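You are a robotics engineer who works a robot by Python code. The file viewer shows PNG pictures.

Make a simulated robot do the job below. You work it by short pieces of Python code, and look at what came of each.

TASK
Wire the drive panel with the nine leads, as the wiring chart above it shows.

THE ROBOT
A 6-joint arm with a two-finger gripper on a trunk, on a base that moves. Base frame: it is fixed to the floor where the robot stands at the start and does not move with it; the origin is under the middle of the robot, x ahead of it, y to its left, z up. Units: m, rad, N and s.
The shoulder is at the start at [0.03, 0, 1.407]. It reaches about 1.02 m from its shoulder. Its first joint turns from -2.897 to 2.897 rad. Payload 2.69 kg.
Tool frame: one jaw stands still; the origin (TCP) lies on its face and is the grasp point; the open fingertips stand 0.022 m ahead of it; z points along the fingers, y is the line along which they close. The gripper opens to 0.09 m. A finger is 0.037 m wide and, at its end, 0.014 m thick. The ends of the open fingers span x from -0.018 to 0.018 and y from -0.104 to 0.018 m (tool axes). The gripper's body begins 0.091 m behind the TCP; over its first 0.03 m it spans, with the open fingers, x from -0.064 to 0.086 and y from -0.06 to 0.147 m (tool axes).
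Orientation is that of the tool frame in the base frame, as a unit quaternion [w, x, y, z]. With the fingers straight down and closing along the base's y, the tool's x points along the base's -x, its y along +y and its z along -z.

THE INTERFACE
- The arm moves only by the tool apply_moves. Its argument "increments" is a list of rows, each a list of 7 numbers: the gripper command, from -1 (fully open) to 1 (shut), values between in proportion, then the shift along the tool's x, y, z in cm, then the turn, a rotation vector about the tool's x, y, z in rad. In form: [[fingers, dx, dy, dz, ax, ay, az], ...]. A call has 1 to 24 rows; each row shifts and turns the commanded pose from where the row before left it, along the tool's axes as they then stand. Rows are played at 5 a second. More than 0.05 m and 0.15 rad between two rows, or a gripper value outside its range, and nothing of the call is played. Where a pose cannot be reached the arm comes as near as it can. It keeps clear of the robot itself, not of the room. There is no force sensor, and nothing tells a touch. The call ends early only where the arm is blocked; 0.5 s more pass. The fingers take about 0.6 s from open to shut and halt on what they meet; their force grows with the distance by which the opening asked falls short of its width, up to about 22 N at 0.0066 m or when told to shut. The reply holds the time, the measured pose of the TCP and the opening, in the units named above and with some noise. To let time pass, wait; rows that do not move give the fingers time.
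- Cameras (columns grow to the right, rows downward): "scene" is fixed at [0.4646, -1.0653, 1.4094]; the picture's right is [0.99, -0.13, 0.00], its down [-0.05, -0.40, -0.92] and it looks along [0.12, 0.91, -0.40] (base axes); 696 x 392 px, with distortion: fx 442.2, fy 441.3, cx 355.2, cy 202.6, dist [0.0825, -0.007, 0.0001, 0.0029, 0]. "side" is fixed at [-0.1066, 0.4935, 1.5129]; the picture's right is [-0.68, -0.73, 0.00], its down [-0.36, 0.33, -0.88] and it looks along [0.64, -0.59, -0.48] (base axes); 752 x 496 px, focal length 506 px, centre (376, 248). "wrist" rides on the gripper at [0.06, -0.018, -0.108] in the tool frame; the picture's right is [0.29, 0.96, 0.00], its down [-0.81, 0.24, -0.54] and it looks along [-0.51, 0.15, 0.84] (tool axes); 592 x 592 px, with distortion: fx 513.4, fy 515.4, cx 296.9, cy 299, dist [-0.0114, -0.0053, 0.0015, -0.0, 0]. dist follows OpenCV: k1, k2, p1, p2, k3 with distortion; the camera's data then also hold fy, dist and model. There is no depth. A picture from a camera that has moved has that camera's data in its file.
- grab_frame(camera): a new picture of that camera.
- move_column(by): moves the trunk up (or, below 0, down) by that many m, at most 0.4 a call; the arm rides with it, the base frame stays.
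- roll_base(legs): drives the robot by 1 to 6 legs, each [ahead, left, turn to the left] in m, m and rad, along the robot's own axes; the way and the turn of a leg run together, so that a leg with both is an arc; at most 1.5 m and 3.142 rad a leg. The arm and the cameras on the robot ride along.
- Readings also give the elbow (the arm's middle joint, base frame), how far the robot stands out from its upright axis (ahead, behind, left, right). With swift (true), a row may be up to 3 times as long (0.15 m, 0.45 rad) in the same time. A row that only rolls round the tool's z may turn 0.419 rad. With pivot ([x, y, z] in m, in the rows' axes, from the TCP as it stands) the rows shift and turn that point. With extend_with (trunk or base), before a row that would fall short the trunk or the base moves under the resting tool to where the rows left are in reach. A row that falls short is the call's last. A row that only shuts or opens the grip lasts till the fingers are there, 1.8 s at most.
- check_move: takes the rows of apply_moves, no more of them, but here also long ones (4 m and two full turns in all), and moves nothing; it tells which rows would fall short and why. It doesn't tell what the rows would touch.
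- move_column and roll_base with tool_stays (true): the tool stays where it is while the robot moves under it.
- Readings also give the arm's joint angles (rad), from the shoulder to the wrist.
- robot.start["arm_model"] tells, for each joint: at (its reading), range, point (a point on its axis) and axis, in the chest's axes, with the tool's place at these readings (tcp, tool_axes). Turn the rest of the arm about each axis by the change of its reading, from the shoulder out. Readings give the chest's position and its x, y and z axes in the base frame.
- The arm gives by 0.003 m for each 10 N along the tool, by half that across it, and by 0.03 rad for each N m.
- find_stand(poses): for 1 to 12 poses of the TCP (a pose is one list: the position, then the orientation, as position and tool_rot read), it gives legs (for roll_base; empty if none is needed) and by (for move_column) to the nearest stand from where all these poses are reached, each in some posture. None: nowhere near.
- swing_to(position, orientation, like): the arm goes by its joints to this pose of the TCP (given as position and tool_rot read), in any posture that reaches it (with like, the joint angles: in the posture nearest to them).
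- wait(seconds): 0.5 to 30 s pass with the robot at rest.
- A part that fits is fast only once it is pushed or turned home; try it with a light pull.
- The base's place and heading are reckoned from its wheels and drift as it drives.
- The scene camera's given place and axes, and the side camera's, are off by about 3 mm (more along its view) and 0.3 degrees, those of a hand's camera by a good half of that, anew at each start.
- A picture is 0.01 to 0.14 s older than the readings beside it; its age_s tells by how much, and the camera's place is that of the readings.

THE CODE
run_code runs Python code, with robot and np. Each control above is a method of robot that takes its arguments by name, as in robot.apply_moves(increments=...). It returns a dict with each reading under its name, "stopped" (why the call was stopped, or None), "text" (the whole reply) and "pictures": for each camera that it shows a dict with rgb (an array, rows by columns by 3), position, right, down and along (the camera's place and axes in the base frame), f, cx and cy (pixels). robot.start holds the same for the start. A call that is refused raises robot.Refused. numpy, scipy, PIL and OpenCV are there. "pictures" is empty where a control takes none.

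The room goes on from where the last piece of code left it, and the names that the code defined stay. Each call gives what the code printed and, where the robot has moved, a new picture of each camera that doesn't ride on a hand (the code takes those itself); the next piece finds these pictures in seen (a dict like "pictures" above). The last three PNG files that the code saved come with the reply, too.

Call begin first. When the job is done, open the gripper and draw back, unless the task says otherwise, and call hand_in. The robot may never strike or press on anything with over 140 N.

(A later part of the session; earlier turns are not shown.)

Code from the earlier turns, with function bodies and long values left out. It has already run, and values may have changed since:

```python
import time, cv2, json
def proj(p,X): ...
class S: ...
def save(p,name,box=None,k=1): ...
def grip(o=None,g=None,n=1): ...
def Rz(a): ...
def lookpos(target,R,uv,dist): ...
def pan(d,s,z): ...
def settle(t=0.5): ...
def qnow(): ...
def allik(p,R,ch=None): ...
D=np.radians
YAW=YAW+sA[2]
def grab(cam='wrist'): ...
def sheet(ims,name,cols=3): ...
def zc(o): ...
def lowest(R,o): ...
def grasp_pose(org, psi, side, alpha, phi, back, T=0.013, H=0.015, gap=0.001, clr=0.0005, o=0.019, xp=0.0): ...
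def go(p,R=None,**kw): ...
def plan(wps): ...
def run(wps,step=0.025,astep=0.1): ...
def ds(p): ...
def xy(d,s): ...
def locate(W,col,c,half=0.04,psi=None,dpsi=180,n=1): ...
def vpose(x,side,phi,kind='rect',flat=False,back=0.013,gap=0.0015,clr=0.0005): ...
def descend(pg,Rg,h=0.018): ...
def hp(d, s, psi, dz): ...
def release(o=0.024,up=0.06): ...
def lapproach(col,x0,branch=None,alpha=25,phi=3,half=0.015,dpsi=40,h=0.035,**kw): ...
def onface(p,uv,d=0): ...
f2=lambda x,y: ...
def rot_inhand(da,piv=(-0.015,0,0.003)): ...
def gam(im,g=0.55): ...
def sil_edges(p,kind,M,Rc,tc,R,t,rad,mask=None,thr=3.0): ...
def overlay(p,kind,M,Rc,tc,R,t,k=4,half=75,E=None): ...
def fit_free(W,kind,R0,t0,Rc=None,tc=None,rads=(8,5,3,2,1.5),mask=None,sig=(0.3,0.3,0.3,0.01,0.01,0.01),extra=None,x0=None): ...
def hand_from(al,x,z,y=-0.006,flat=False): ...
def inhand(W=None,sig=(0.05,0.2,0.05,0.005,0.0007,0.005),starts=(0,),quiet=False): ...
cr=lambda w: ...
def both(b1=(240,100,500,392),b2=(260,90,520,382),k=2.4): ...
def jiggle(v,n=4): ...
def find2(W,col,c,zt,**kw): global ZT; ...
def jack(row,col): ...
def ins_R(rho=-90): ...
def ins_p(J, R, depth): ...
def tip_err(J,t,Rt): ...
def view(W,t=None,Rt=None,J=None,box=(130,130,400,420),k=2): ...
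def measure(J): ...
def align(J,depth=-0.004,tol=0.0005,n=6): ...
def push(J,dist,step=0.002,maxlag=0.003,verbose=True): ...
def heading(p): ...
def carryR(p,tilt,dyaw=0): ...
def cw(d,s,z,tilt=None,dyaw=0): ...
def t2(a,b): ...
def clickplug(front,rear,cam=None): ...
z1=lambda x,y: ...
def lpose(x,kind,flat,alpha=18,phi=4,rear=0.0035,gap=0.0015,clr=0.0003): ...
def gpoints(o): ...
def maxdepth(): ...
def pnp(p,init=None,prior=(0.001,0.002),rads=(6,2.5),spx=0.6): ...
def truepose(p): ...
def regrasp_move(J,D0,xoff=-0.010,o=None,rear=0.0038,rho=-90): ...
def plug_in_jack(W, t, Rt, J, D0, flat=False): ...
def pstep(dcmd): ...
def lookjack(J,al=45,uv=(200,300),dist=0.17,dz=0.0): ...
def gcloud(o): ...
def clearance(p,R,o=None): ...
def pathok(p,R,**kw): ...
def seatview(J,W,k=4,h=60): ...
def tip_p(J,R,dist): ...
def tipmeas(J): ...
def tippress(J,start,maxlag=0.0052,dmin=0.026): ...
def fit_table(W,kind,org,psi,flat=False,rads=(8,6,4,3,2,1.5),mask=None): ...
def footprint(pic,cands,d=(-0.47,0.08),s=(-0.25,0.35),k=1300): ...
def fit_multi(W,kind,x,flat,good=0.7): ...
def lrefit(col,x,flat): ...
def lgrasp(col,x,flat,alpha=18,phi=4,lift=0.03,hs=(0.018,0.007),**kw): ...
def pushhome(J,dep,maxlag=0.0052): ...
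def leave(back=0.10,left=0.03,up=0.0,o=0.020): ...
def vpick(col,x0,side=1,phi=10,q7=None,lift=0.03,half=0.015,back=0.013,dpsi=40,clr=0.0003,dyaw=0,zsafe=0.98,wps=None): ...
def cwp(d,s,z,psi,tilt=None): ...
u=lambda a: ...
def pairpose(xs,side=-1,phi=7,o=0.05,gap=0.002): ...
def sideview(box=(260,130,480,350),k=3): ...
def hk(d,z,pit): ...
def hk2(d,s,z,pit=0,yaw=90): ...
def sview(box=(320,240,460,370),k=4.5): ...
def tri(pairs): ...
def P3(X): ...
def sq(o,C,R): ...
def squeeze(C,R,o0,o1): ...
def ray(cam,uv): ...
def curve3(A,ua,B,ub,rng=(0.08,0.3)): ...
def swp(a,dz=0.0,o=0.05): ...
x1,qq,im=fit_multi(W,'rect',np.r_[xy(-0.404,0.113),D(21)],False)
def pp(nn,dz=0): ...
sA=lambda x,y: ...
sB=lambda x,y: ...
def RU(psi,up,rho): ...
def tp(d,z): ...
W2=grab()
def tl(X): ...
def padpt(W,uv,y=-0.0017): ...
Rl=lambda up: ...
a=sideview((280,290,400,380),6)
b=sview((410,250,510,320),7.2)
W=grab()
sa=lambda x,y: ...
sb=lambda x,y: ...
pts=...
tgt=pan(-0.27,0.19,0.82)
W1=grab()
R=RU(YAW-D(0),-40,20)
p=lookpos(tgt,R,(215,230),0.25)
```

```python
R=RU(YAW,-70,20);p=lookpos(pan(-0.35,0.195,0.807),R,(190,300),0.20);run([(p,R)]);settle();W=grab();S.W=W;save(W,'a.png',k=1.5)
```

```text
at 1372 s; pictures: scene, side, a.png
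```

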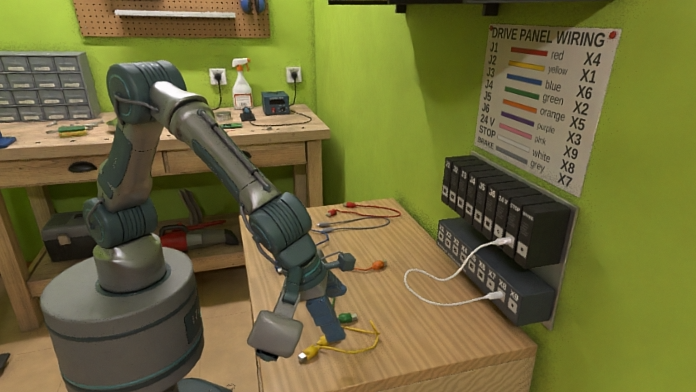

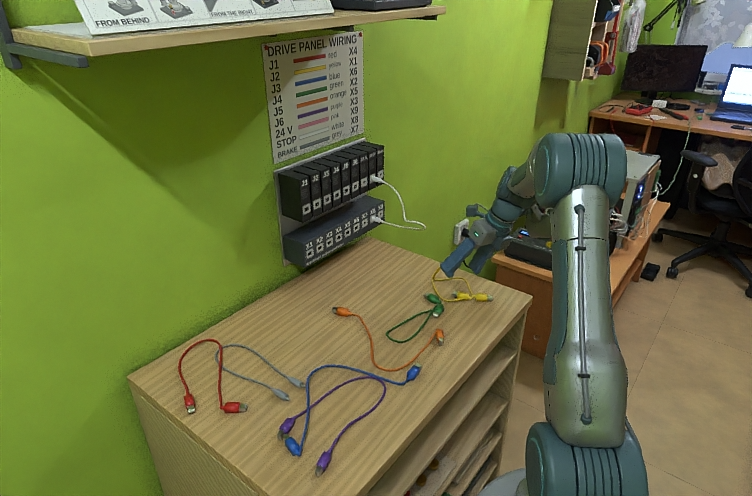

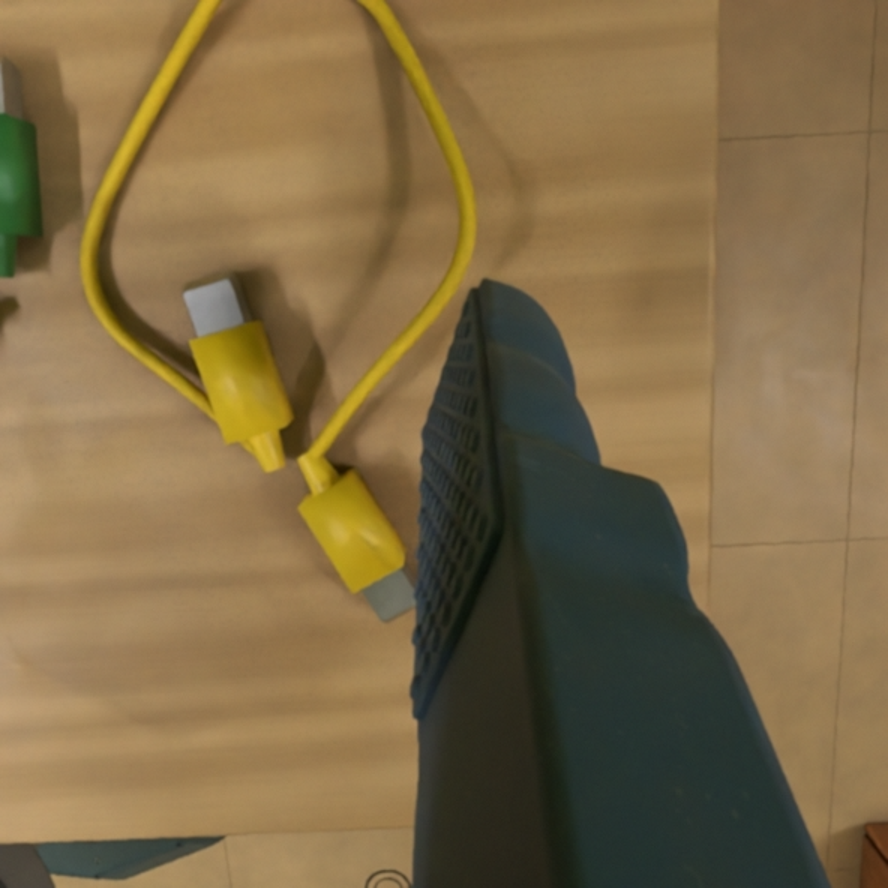

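```python
cl=lambda f_,r_:clickplug((f_[0]/1.5,f_[1]/1.5),(r_[0]/1.5,r_[1]/1.5),W)
x2=cl((227,333),(258,430));x1=cl((378,580),(328,490))
res=[]
for x0 in(x2,x1): res+=locate(W,'yellow',x0[:2]-0.013*u(x0[2]),0.008,x0[2],20)
sheet([r[2] for r in res],'a.png')
for side in(1,-1):
    pg,Rg=vpose(res[0][0],side,8,flat=True,back=0.008,clr=0.0045)
    print(side,[q.round(2) for q in allik(pg,Rg)],[q.round(2) for q in allik(pg,Rz(D(-190))@Rg)])
print(qnow())
```

```text
[-0.321  0.183] 21.0
[-0.386  0.215] -147.0
yellow score 0.87 ds [-0.32    0.1822] psi 22.9 flat [(74, 0.5), (104, 0.67)]
yellow score 1.06 ds [-0.3835  0.2154] psi -143.8 flat [(59, 0.49), (88, 0.74)]
1 [array([ 0.62,  0.58,  0.  ,  1.62,  3.04, -0.82, -0.96]), array([ 0.62,  0.58,  0.  ,  1.62, -0.1 ,  0.82,  2.18])] [array([ 0.69,  0.7 ,  0.  ,  1.4 , -3.05, -1.15,  2.19]), array([ 0.69,  0.7 ,  0.  ,  1.4 ,  0.09,  1.15, -0.95])]
-1 [array([ 0.67,  0.68,  0.  ,  1.44, -3.07, -1.15,  2.04]), array([ 0.67,  0.68,  0.  ,  1.44,  0.07,  1.15, -1.1 ])] [array([ 0.6 ,  0.56,  0.  ,  1.65,  3.01, -0.83, -0.75]), array([ 0.6 ,  0.56,  0.  ,  1.65, -0.13,  0.83,  2.4 ])]
[0.812 0.534 0.    1.583 0.384 0.85  2.285]
at 1372 s; pictures: a.png
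```

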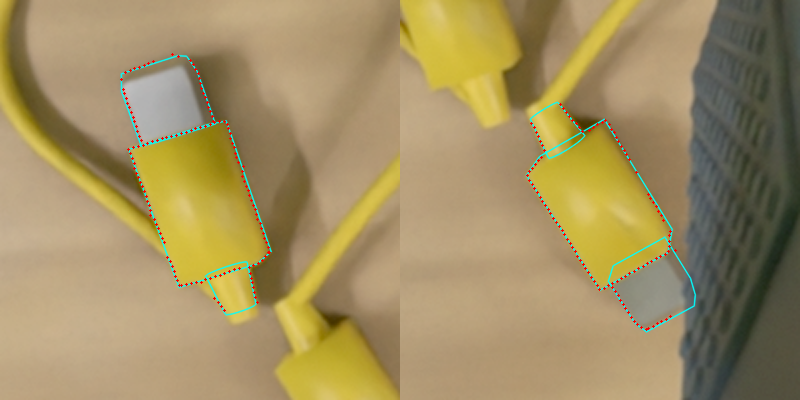

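```python
x=res[0][0];pg,Rg=vpose(x,-1,8,flat=True,back=0.008,clr=0.0045)
grip(0.04)
wps=[(S.cp+[0,0,0.03],RU(YAW,-80,10))]
pm=pg+[0,0,0.11]
for a in (90,45,0): wps.append((pm,Rz(D(a*1.6))@Rg))
print(plan(wps))
run(wps+[(pg+[0,0,0.05],Rg)],step=0.03,astep=0.14);settle();print(qnow())
W=grab();x,fl,im=locate(W,'yellow',x[:2]-0.013*u(x[2]),0.008,x[2],20)[0]
pg,Rg=vpose(x,-1,8,flat=True,back=0.008,clr=0.0045);grip(0.023)
print(descend(pg,Rg));W1=grab();print(grip(g=1,n=2))
S.held=dict(col='yellow',x=x,p=S.cp.copy(),R=S.cR.copy(),flat=True)
go(S.cp+[0,0,0.022],step=0.01);settle();print(S.last['opening']);W2=grab()
sheet([im,W1['rgb'],W2['rgb']],'a.png')
```

```text
(False, array([ 0.6047,  0.5756,  0.    ,  1.3108, -0.0903,  1.3635,  4.0464]))
Traceback (most recent call last):
  File "code190", line 7, in <module>
    run(wps+[(pg+[0,0,0.05],Rg)],step=0.03,astep=0.14);settle();print(qnow())
    ~~~^^^^^^^^^^^^^^^^^^^^^^^^^^^^^^^^^^^^^^^^^^^^^^^
  File "code31", line 10, in run
    if not ok: raise Fail('plan not ok %s'%q)
               ^^^^^^^^^^^^^^^^^^^^^^^^^^^^^^
Fail: plan not ok [ 0.6047  0.5756  0.      1.3108 -0.0903  1.3635  4.0464]
at 1373 s; pictures: scene, side
```

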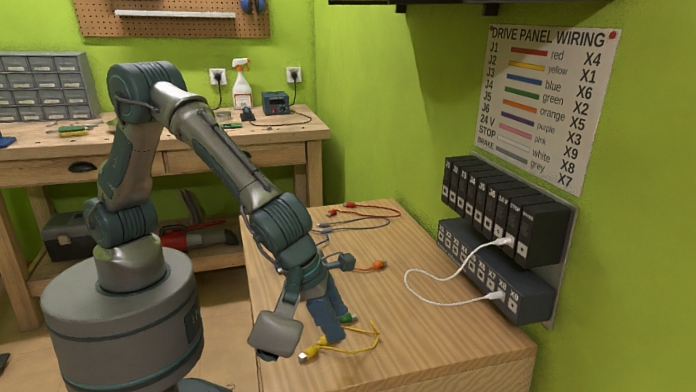

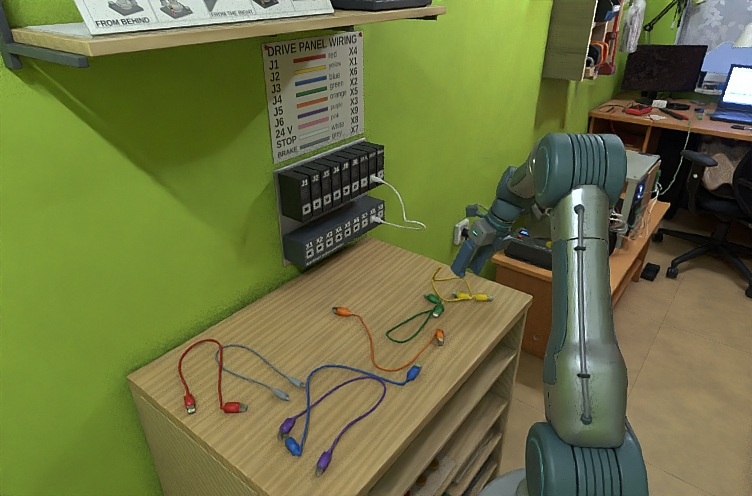

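```python
wps=[(S.cp+[0,0,0.03],RU(YAW,-80,10))]
for a in (-150,-75,0): wps.append((pm,Rz(D(a))@Rg))
print(plan(wps))
run(wps+[(pg+[0,0,0.05],Rg)],step=0.03,astep=0.14);settle();print(qnow())
W=grab();x,fl,im=locate(W,'yellow',x[:2]-0.013*u(x[2]),0.008,x[2],20)[0]
pg,Rg=vpose(x,-1,8,flat=True,back=0.008,clr=0.0045);grip(0.023)
print(descend(pg,Rg));W1=grab();print(grip(g=1,n=2))
S.held=dict(col='yellow',x=x,p=S.cp.copy(),R=S.cR.copy(),flat=True)
go(S.cp+[0,0,0.022],step=0.01);settle();print(S.last['opening']);W2=grab()
sheet([im,W1['rgb'],W2['rgb']],'a.png')
```

```text
(True, array([ 0.6669,  0.5854,  0.    ,  1.2943,  0.0689,  1.3843, -1.0828]))
[ 0.663  0.609  0.     1.417  0.066  1.223 -1.086]
yellow score 0.91 ds [-0.321  0.182] psi 22.6 flat [(66, 0.46), (80, 0.54)]
[ 0.6 -0.7  0.5]
0.0102
0.0102
at 1389 s; pictures: scene, side, a.png
```

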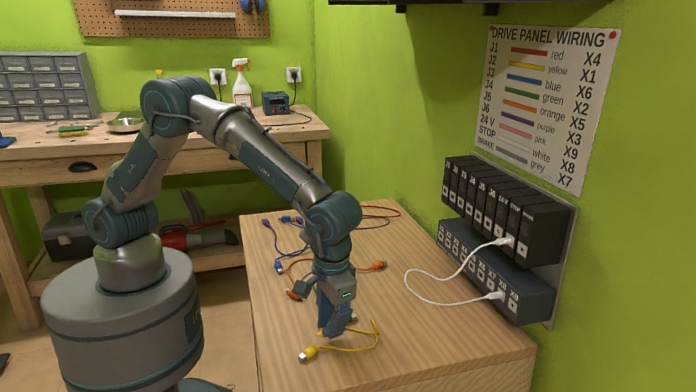

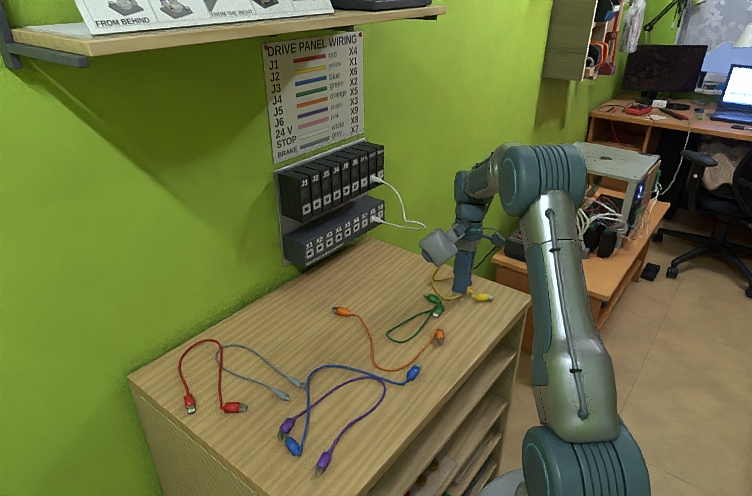

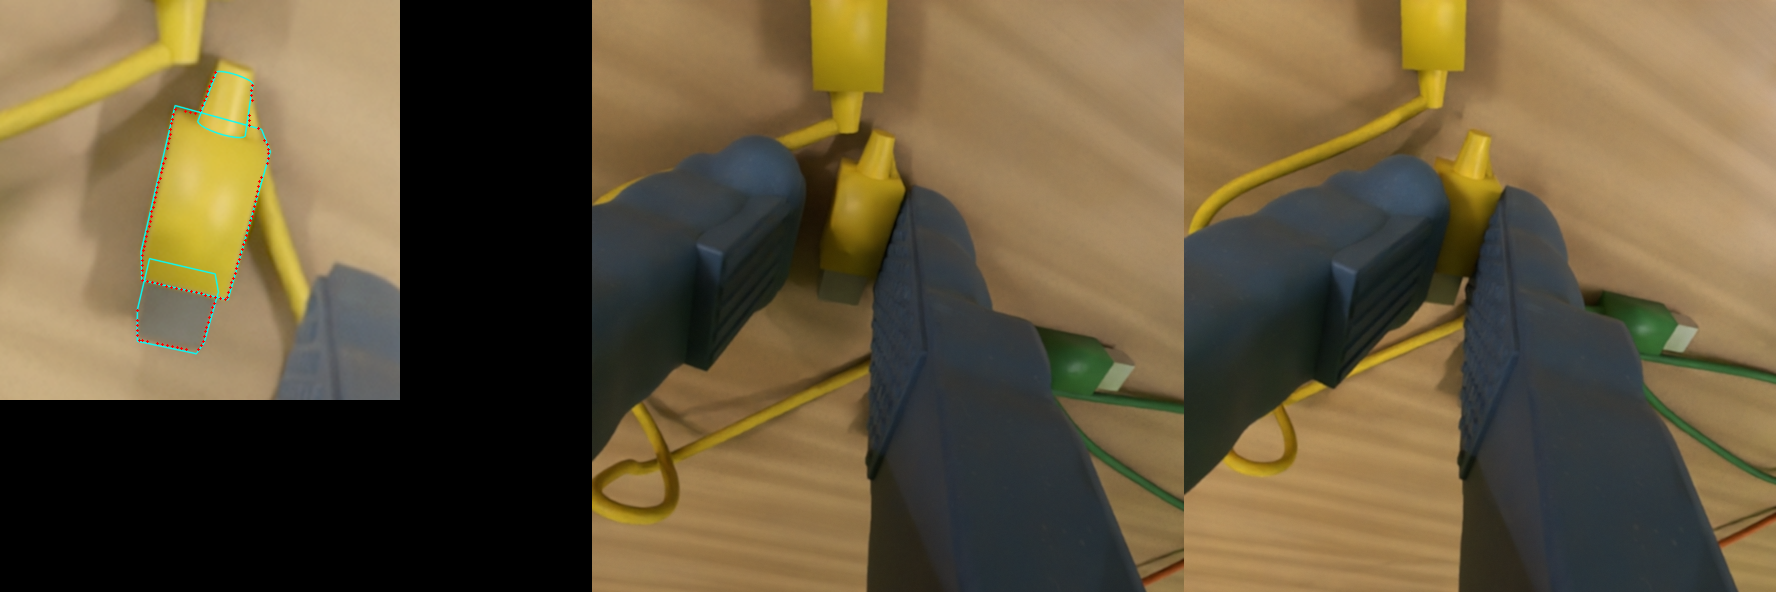

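```python
h=S.held;bt=h['x'][:2]-0.035*u(h['x'][2])
def about(psi,dz,sh=(0,0)):
    Q=Rz(D(psi)-h['x'][2]);b=np.r_[bt,0];b2=np.r_[xy(*(ds(bt)[:2]+np.array(sh))),0]
    return b2+Q@(h['p']-b)+[0,0,dz],Q@h['R']
ims=[]
for seq in ([(0,0.025,(0,0)),(-30,0.025,(0,-0.002)),(-60,0.025,(0,-0.005))],[(-90,0.025,(0,-0.008)),(-120,0.025,(0,-0.012))],[(-150,0.025,(0,-0.016)),(-172,0.022,(0,-0.02))]):
    run([about(*a) for a in seq],step=0.01,astep=0.1);settle();ims.append(grab()['rgb'])
print(qnow(),S.last['opening'])
sheet(ims+[sideview((280,290,400,380),4.9),sview((410,250,510,320),5.9)],'a.png')
```

```text
[ 0.667  0.44   0.     1.791 -0.14   0.805  2.424] 0.0105
at 1399 s; pictures: scene, side, a.png
```

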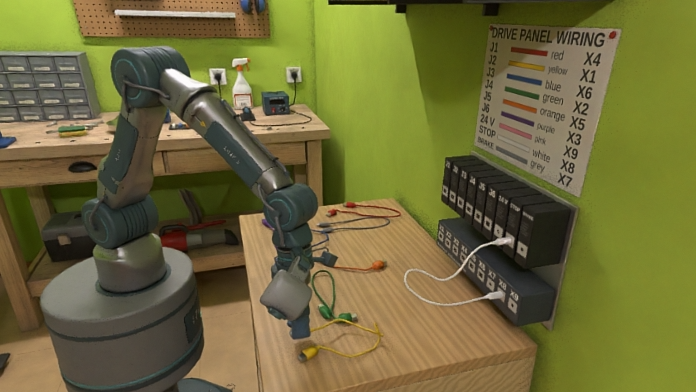

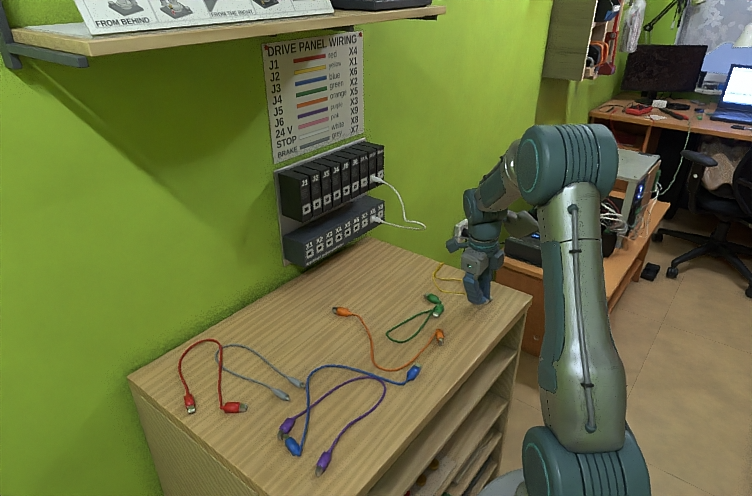

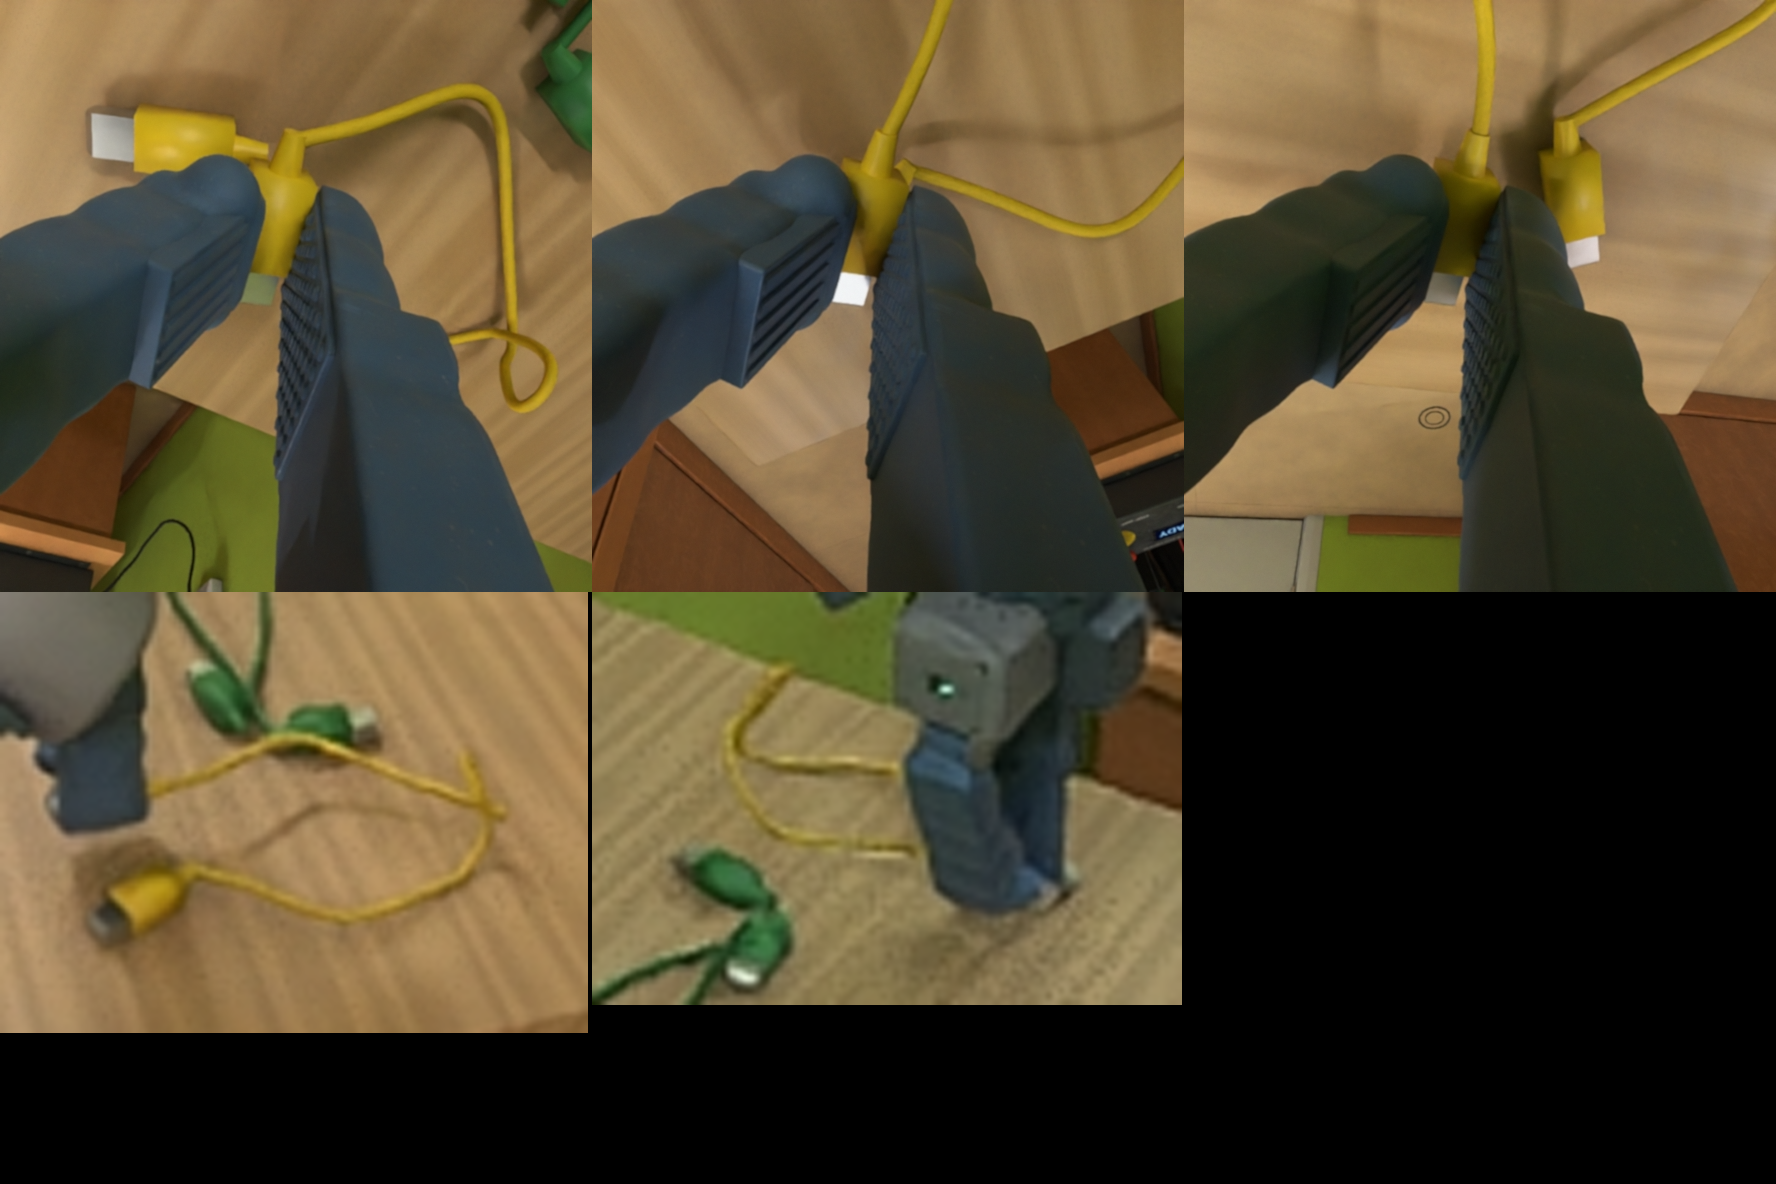

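```python
run([about(-165,0.018,(0,-0.026)),about(-165,-0.001,(0,-0.026))],step=0.006);release(0.022,0.06)
grip(0.085)
R=RU(YAW,-72,20);p=lookpos(pan(-0.32,0.19,0.807),R,(160,260),0.25);run([(p,R)]);settle();W=grab();S.W=W
sheet([W['rgb'],sideview((280,290,400,380),4.9),sview((410,250,510,320),5.9)],'a.png')
```

```text
at 1407 s; pictures: scene, side, a.png
```

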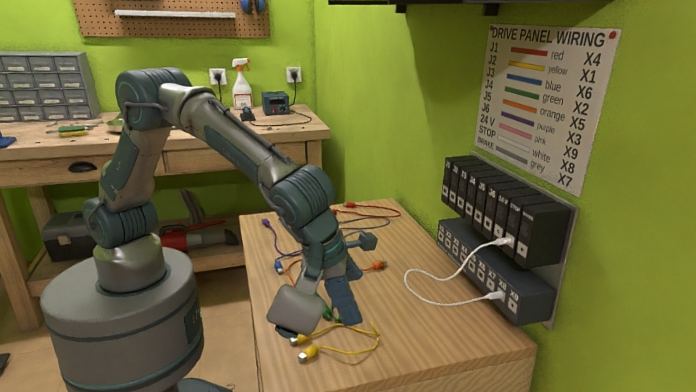

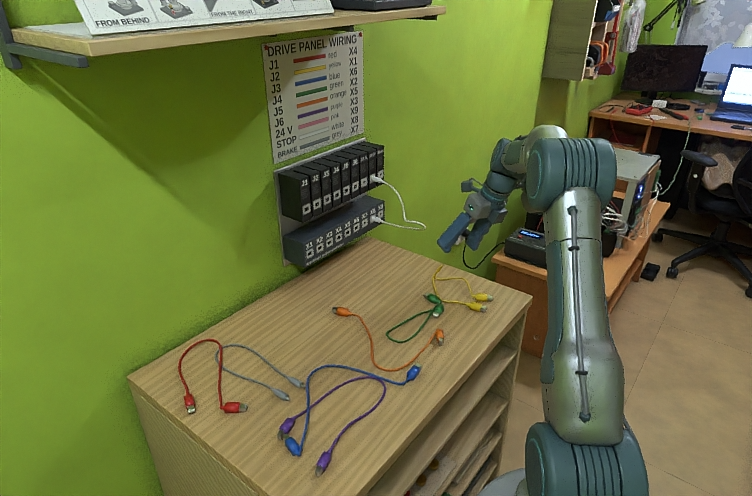

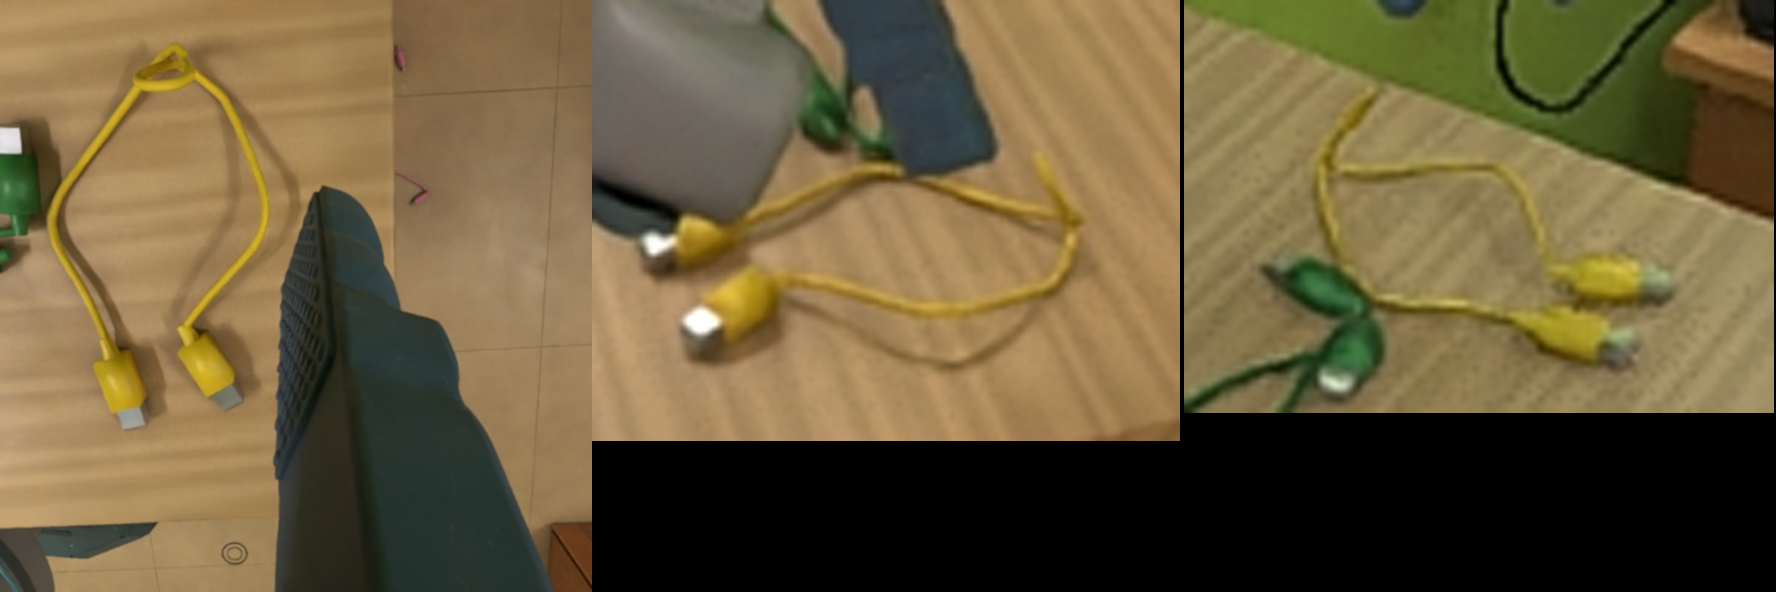

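```python
cl=lambda f_,r_:clickplug(f_,r_,W)
xs0=[cl((128,405),(113,358)),cl((222,385),(195,342))]
res=[]
for x0 in xs0: res+=locate(W,'yellow',x0[:2]-0.013*u(x0[2]),0.008,x0[2],20)
def pairpose2(xs,psi,side=1,phi=7,gap=0.002,back=0.013,clr=0.0005):
    a=u(psi);n=np.array([-a[1],a[0]])
    C=np.array([x[:2]-0.013*u(x[2]) for x in xs]);pts=np.array([x[:2]-u(x[2])*l+u(x[2]+np.pi/2)*w for x in xs for l in(-0.012,0.026) for w in(-0.0075,0.0075)])
    lo,hi=(pts@n).min(),(pts@n).max();org=a*((C@a).mean()+0.013)+n*(lo+hi)/2
    print('width %.1f'%((hi-lo)*1000),'stagger %.1f'%(np.diff(C@a)[0]*1000))
    return grasp_pose(org,psi,side,D(90),D(phi),back,T=hi-lo,H=0.015,gap=gap,clr=clr,o=hi-lo+0.008),hi-lo
xs=[r[0] for r in res]
(pg,Rg),wd=pairpose2(xs,D(196))
print(P3(pg),[q.round(2) for q in allik(pg,Rg)])
for o in (0.075,0.06,0.04,0.026): print(o,lowest(Rg,o))
sheet([r[2] for r in res],'a.png')
```

```text
[-0.393  0.167] -162.0
[-0.384  0.215] -145.0
yellow score 1.07 ds [-0.3925  0.1676] psi -159.3 flat [(63, 0.61), (80, 0.76)]
yellow score 1.07 ds [-0.3845  0.2146] psi -143.6 flat [(59, 0.58), (86, 0.8)]
width 68.5 stagger -1.6
[-0.3801  0.1553  0.8223] [array([ 0.71,  0.56,  0.  ,  1.66, -3.06, -1.02,  2.11]), array([ 0.71,  0.56,  0.  ,  1.66,  0.08,  1.02, -1.03])]
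0.075 [-0.0218 -0.0186 -0.0057 -0.0154 -0.0152 -0.0126 -0.0218 -0.0186 -0.0057 -0.0154 -0.0152 -0.0126]
0.06 [-0.0218 -0.0186 -0.0057 -0.0189 -0.0186 -0.0161 -0.0218 -0.0186 -0.0057 -0.0189 -0.0186 -0.0161]
0.04 [-0.0218 -0.0186 -0.0057 -0.0193 -0.0191 -0.0165 -0.0218 -0.0186 -0.0057 -0.0193 -0.0191 -0.0165]
0.026 [-0.0218 -0.0186 -0.0057 -0.017  -0.0168 -0.0142 -0.0218 -0.0186 -0.0057 -0.017  -0.0168 -0.0142]
at 1407 s; pictures: a.png
```

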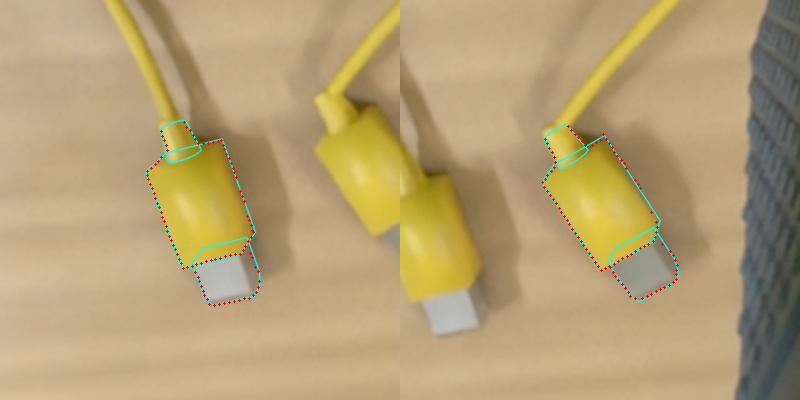

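```python
grip(0.078)
pm=pg+[0,0,0.10]
wps=[(pm,Rz(D(a))@Rg) for a in (-150,-75,0)]
print(plan(wps));run(wps+[(pg+[0,0,0.04],Rg)],step=0.03,astep=0.14);settle()
print(descend(pg,Rg));ims=[grab()['rgb']]
yh=Rg[:,1].copy();yh[2]=0;yh/=np.linalg.norm(yh)
for o,sh in [(0.066,0.007),(0.054,0.013),(0.042,0.019),(0.034,0.022)]:
    go(S.cp-yh*(sh-(pg-S.cp)@yh),step=0.004);grip(o)
settle();ims.append(grab()['rgb'])
print(grip(g=1,n=2));ims.append(grab()['rgb']);sheet(ims,'a.png')
```

```text
(True, array([ 0.7068,  0.4549,  0.    ,  1.5464,  0.0716,  1.2424, -1.0127]))
[ 0.2 -0.6 -0.3]
0.0284
at 1433 s; pictures: scene, side, a.png
```

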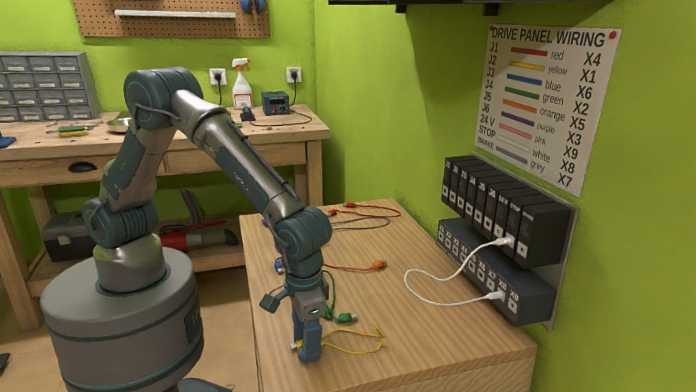

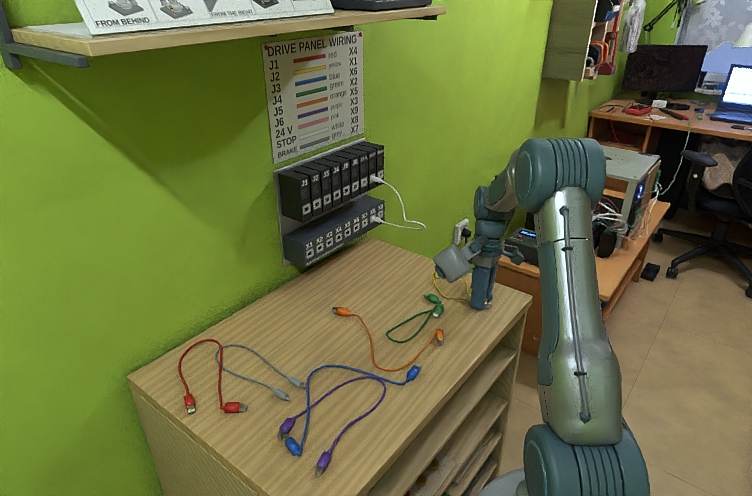

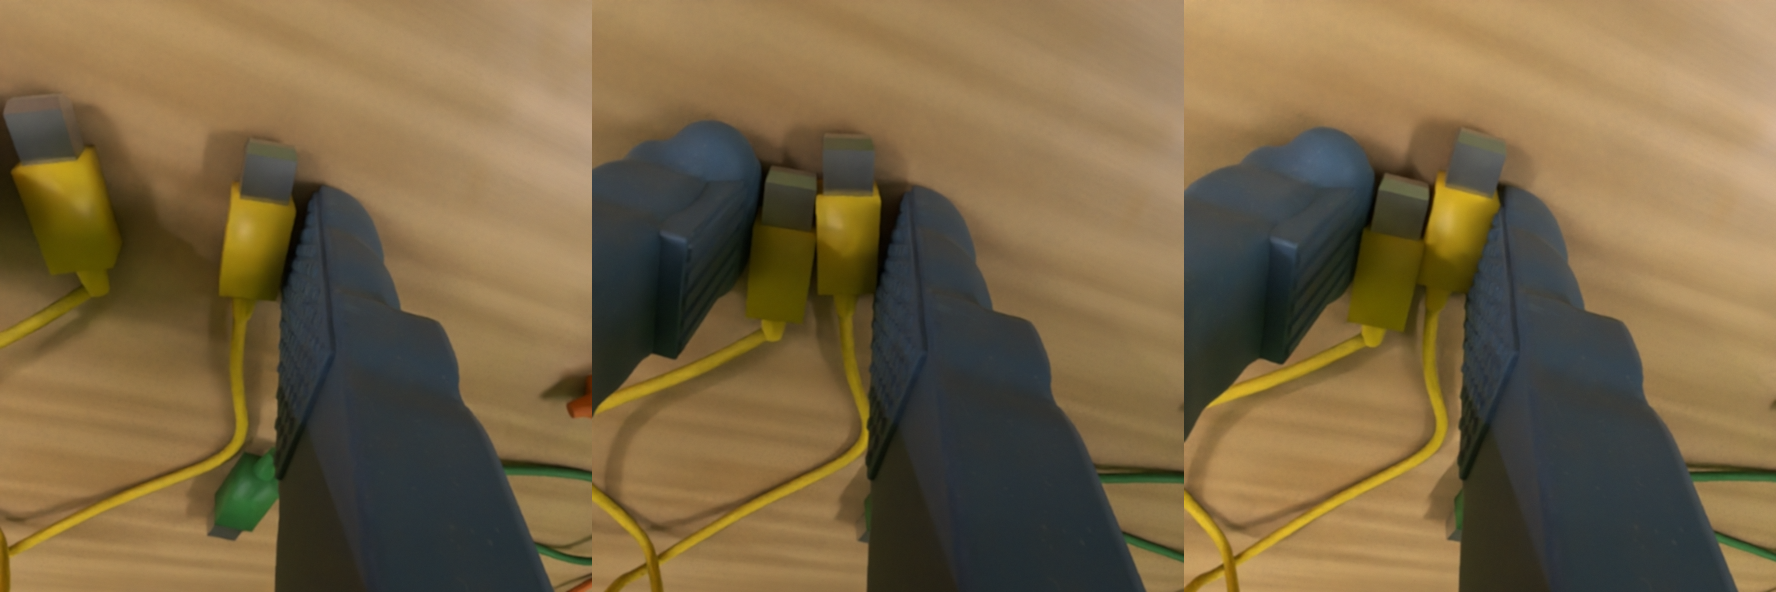

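```python
S.hookR=S.cR.copy();p0=S.cp.copy();ims=[]
run([(p0+[0,0,0.03],S.cR),(pan(-0.36,0.17,0.90),S.cR)],step=0.012);settle();print(S.last['opening']);ims.append(sideview((260,240,420,392),3.6))
run([(pan(-0.33,0.16,0.96),S.cR),(pan(-0.32,0.15,1.02),S.cR)],step=0.012);settle();robot.wait(seconds=1.5);print(S.last['opening'])
ims+=[sideview((260,220,420,372),3.6),sview((390,170,540,320),3.8),grab()['rgb']]
sheet(ims,'a.png',2)
```

```text
0.0284
0.0284
at 1444 s; pictures: scene, side, a.png
```

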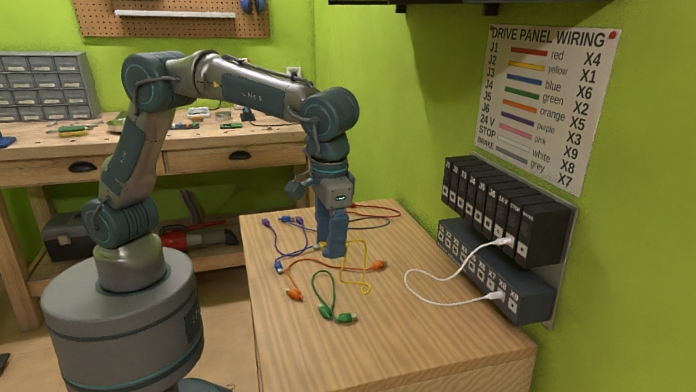

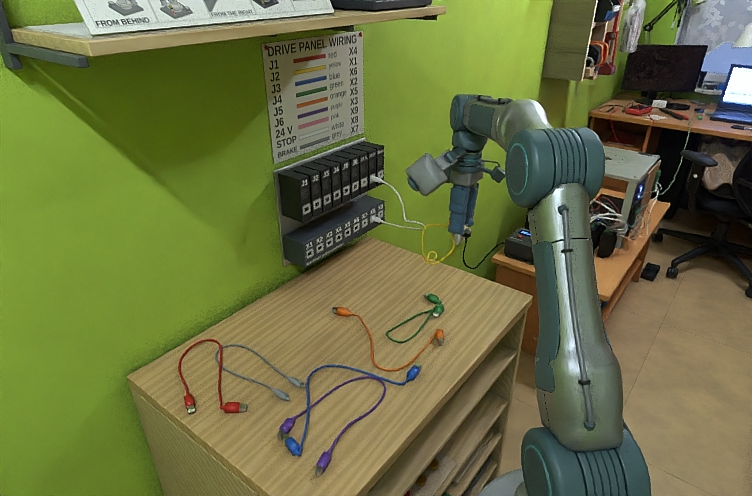

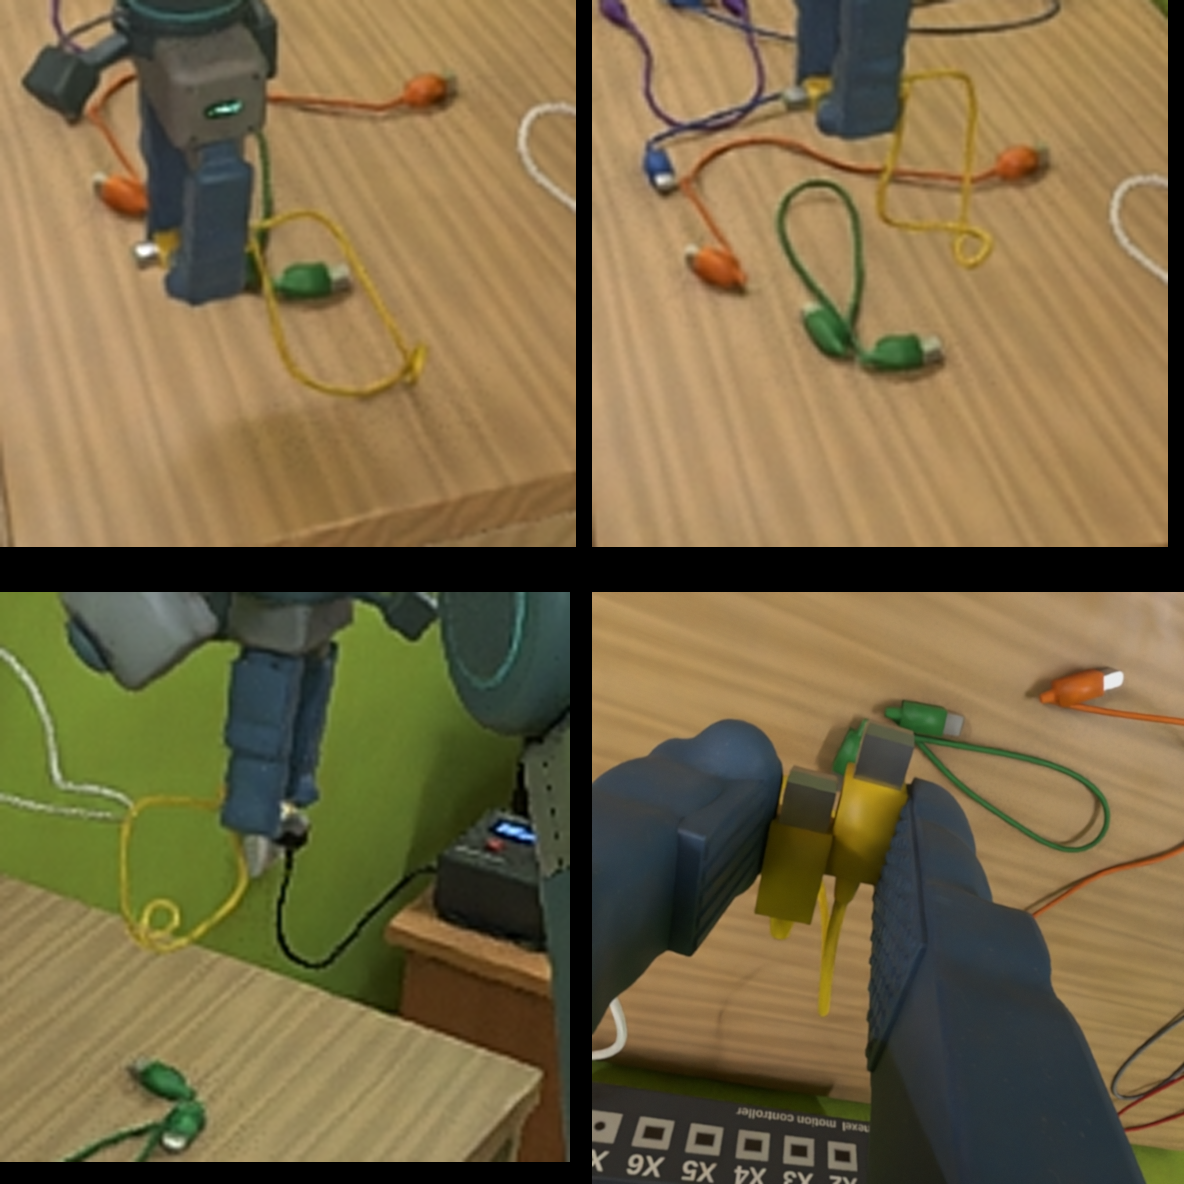

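```python
sa=lambda x,y:(260+(x-592+.5)/3.6-.5,220+(y+.5)/3.6-.5); sb=lambda x,y:(390+(x+.5)/3.8-.5,170+(y-592+.5)/3.8-.5)
pts={'tip':((970,266),(165,902)),'heel':((965,230),(152,946)),'a':((968,75),(128,805)),'b':((882,215),(243,885))}
for k_,(a_,b_) in pts.items():
    X=tri([(S.A,sa(*a_)),(S.B,sb(*b_))]);print(k_,P3(X),(P3(X)-P3(S.cp)).round(3))
sheet([cv2.resize(S.A['rgb'][230:310,310:390],None,fx=9,fy=9,interpolation=cv2.INTER_CUBIC),cv2.resize(S.B['rgb'][205:285,405:485],None,fx=9,fy=9,interpolation=cv2.INTER_CUBIC)],'a.png')
```

```text
tip [-0.2516  0.18    0.9017] [ 0.068  0.03  -0.118]
heel [-0.253   0.1467  0.8943] [ 0.067 -0.003 -0.126]
a [-0.2431  0.1345  0.9908] [ 0.077 -0.015 -0.029]
b [-0.3039  0.1763  0.9378] [ 0.016  0.026 -0.082]
at 1444 s; pictures: a.png
```

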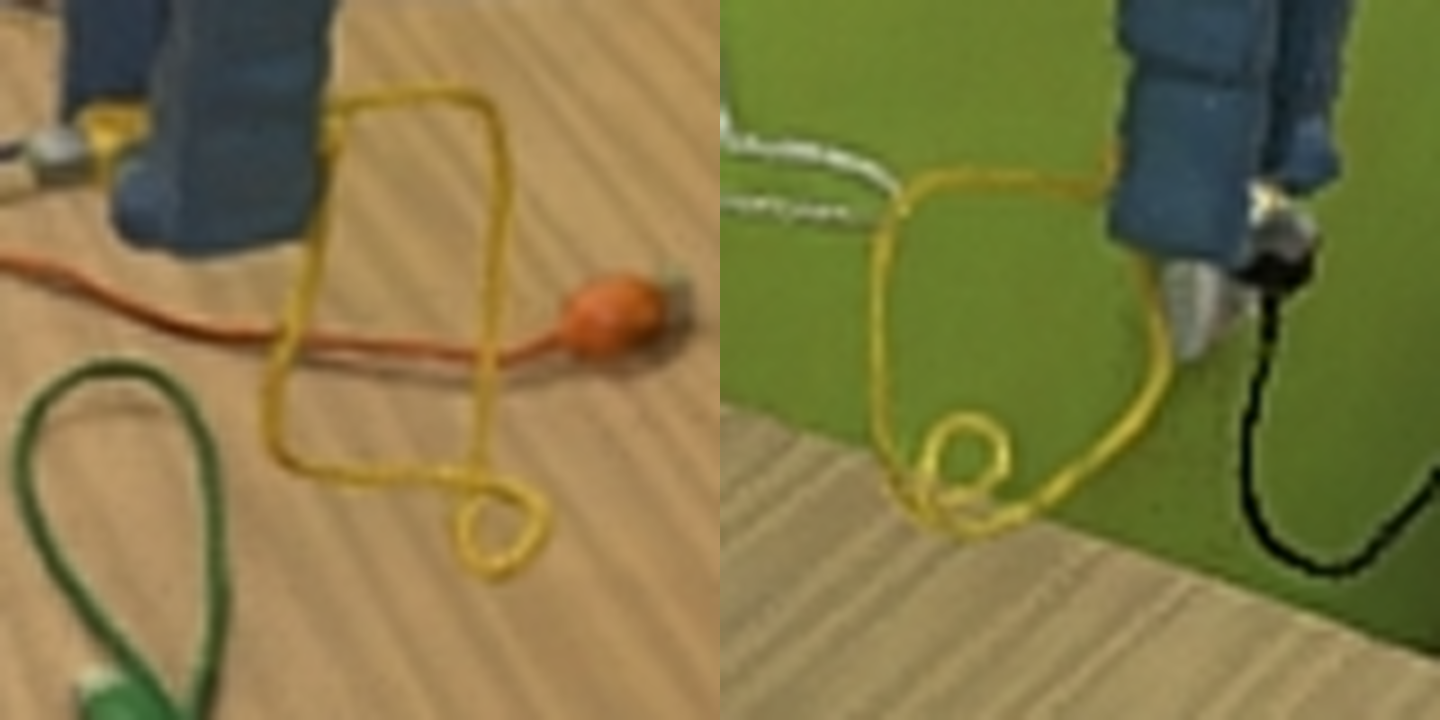

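```python
def tiltR(a,b=0,R0=None):
    R0=S.hookR if R0 is None else R0
    yh=R0[:,1].copy();yh[2]=0;yh/=np.linalg.norm(yh);xh=np.cross(yh,[0,0,-1.])
    from scipy.spatial.transform import Rotation as Ro
    return Ro.from_rotvec(xh*D(b)).as_matrix()@Ro.from_rotvec(yh*D(a)).as_matrix()@R0
print(tiltR(20)[:,0])
def trip(k=7):
    c=S.cp+[0.03,0,-0.07];A=grab('scene');B=grab('side');S.A,S.B=A,B;out=[];S.org=[]
    for C in(A,B):
        uv=proj(C,c).astype(int);x0,y0=max(uv[0]-42,0),min(max(uv[1]-42,0),C['rgb'].shape[0]-84);S.org.append((x0,y0))
        out.append(cv2.resize(C['rgb'][y0:y0+84,x0:x0+84],None,fx=k,fy=k,interpolation=cv2.INTER_CUBIC))
    S.W=grab();return out+[S.W['rgb']]
ims=[]
for a in(20,40):
    R=tiltR(a) if tiltR(a)[2,0]>0 else tiltR(-a)
    run([(pan(-0.30,0.13,1.03),R)],step=0.02,astep=0.06);settle();robot.wait(seconds=1.5);ims+=trip()
sheet(ims,'a.png');print(qnow())
```

```text
[-0.9033 -0.259   0.342 ]
Traceback (most recent call last):
  File "code198", line 16, in <module>
    run([(pan(-0.30,0.13,1.03),R)],step=0.02,astep=0.06);settle();robot.wait(seconds=1.5);ims+=trip()
    ~~~^^^^^^^^^^^^^^^^^^^^^^^^^^^^^^^^^^^^^^^^^^^^^^^^^
  File "code31", line 10, in run
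    if not ok: raise Fail('plan not ok %s'%q)
               ^^^^^^^^^^^^^^^^^^^^^^^^^^^^^^
Fail: plan not ok [ 0.4194  0.901   0.      0.6238 -0.4065  2.215  -0.7999]
at 1451 s; pictures: scene, side
```

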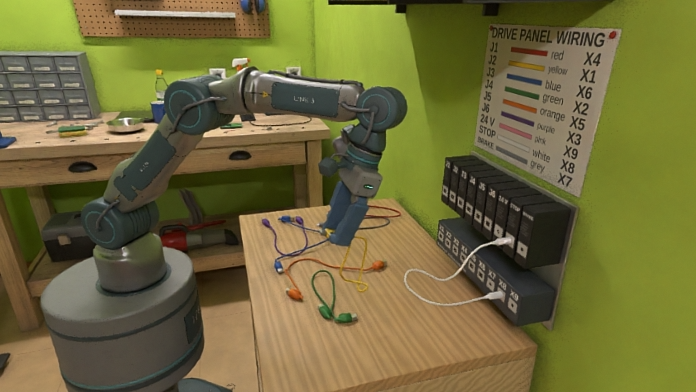

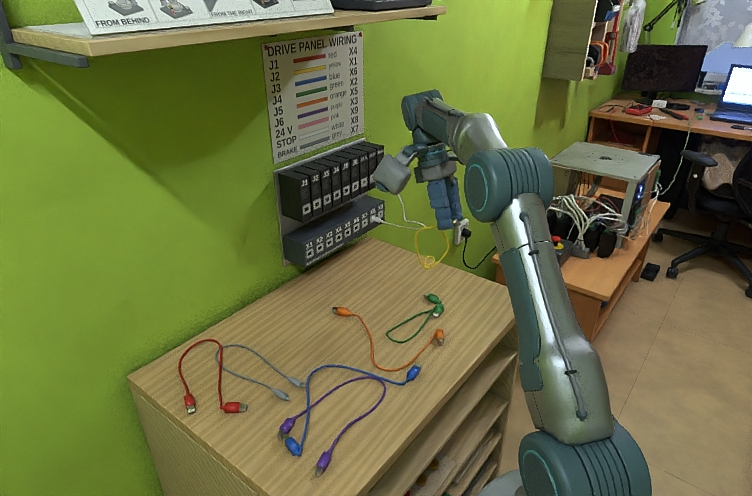

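```python
sheet(ims,'a.png')
```

```text
at 1451 s; pictures: a.png
```

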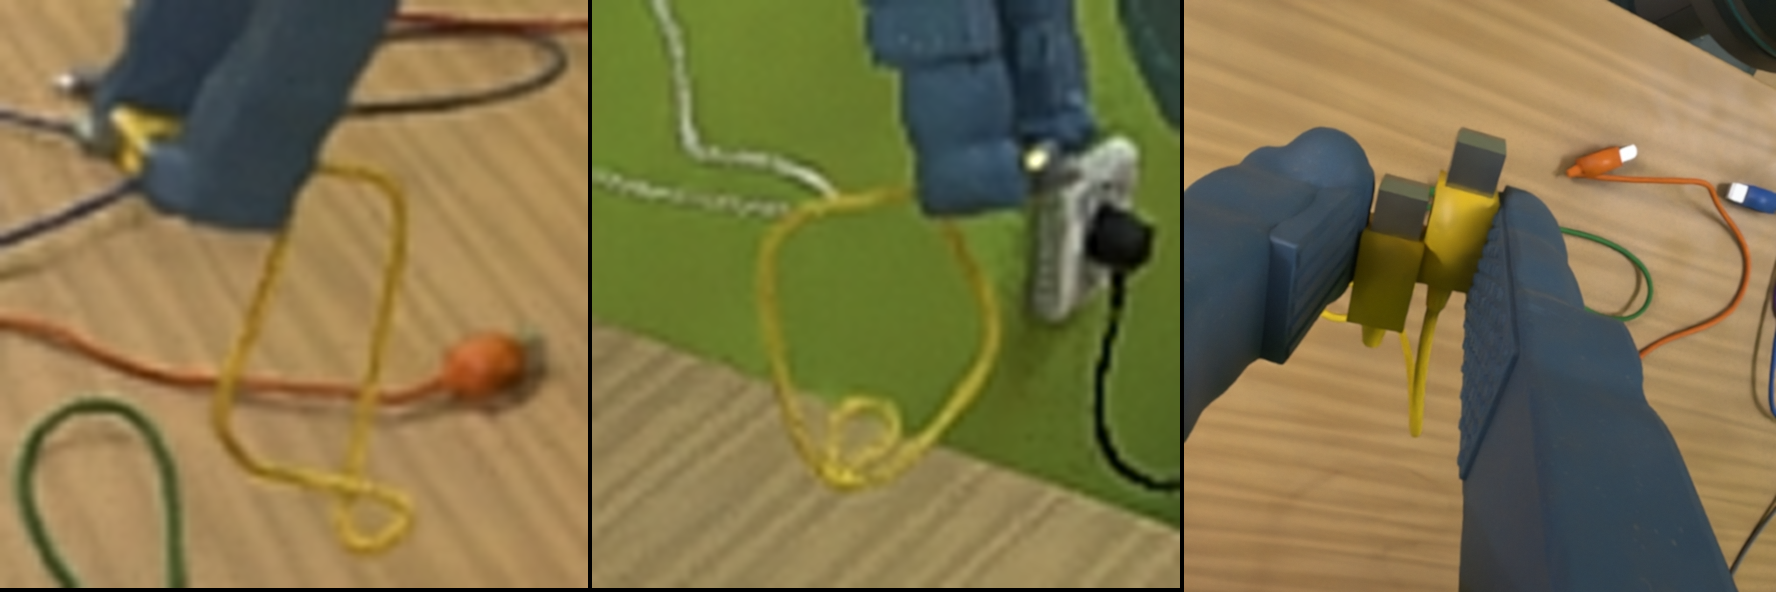

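```python
def HR(yaw,a,b=0): return Rz(D(yaw))@tiltR(a,b)
p=pan(-0.27,0.05,1.03)
wps=[(p,HR(0,10))]+[(p,HR(-y_,10)) for y_ in(60,120,187)]+[(p,HR(-187,30))]
print(plan(wps));run(wps,step=0.02,astep=0.08);settle();robot.wait(seconds=1.5);ims=trip()
run([(p,HR(-187,30,12))],astep=0.06);settle();robot.wait(seconds=1.5);ims+=trip()
sheet(ims,'a.png');print(qnow(),S.cR)
```

```text
(True, array([0.4915, 0.1095, 0.    , 1.83  , 0.3118, 0.7259, 2.342 ]))
[0.553 0.161 0.    1.765 0.478 0.894 2.279] [[ 0.8716  0.0951  0.4809]
 [ 0.0328 -0.9901  0.1364]
 [ 0.4891 -0.1031 -0.8661]]
at 1473 s; pictures: scene, side, a.png
```

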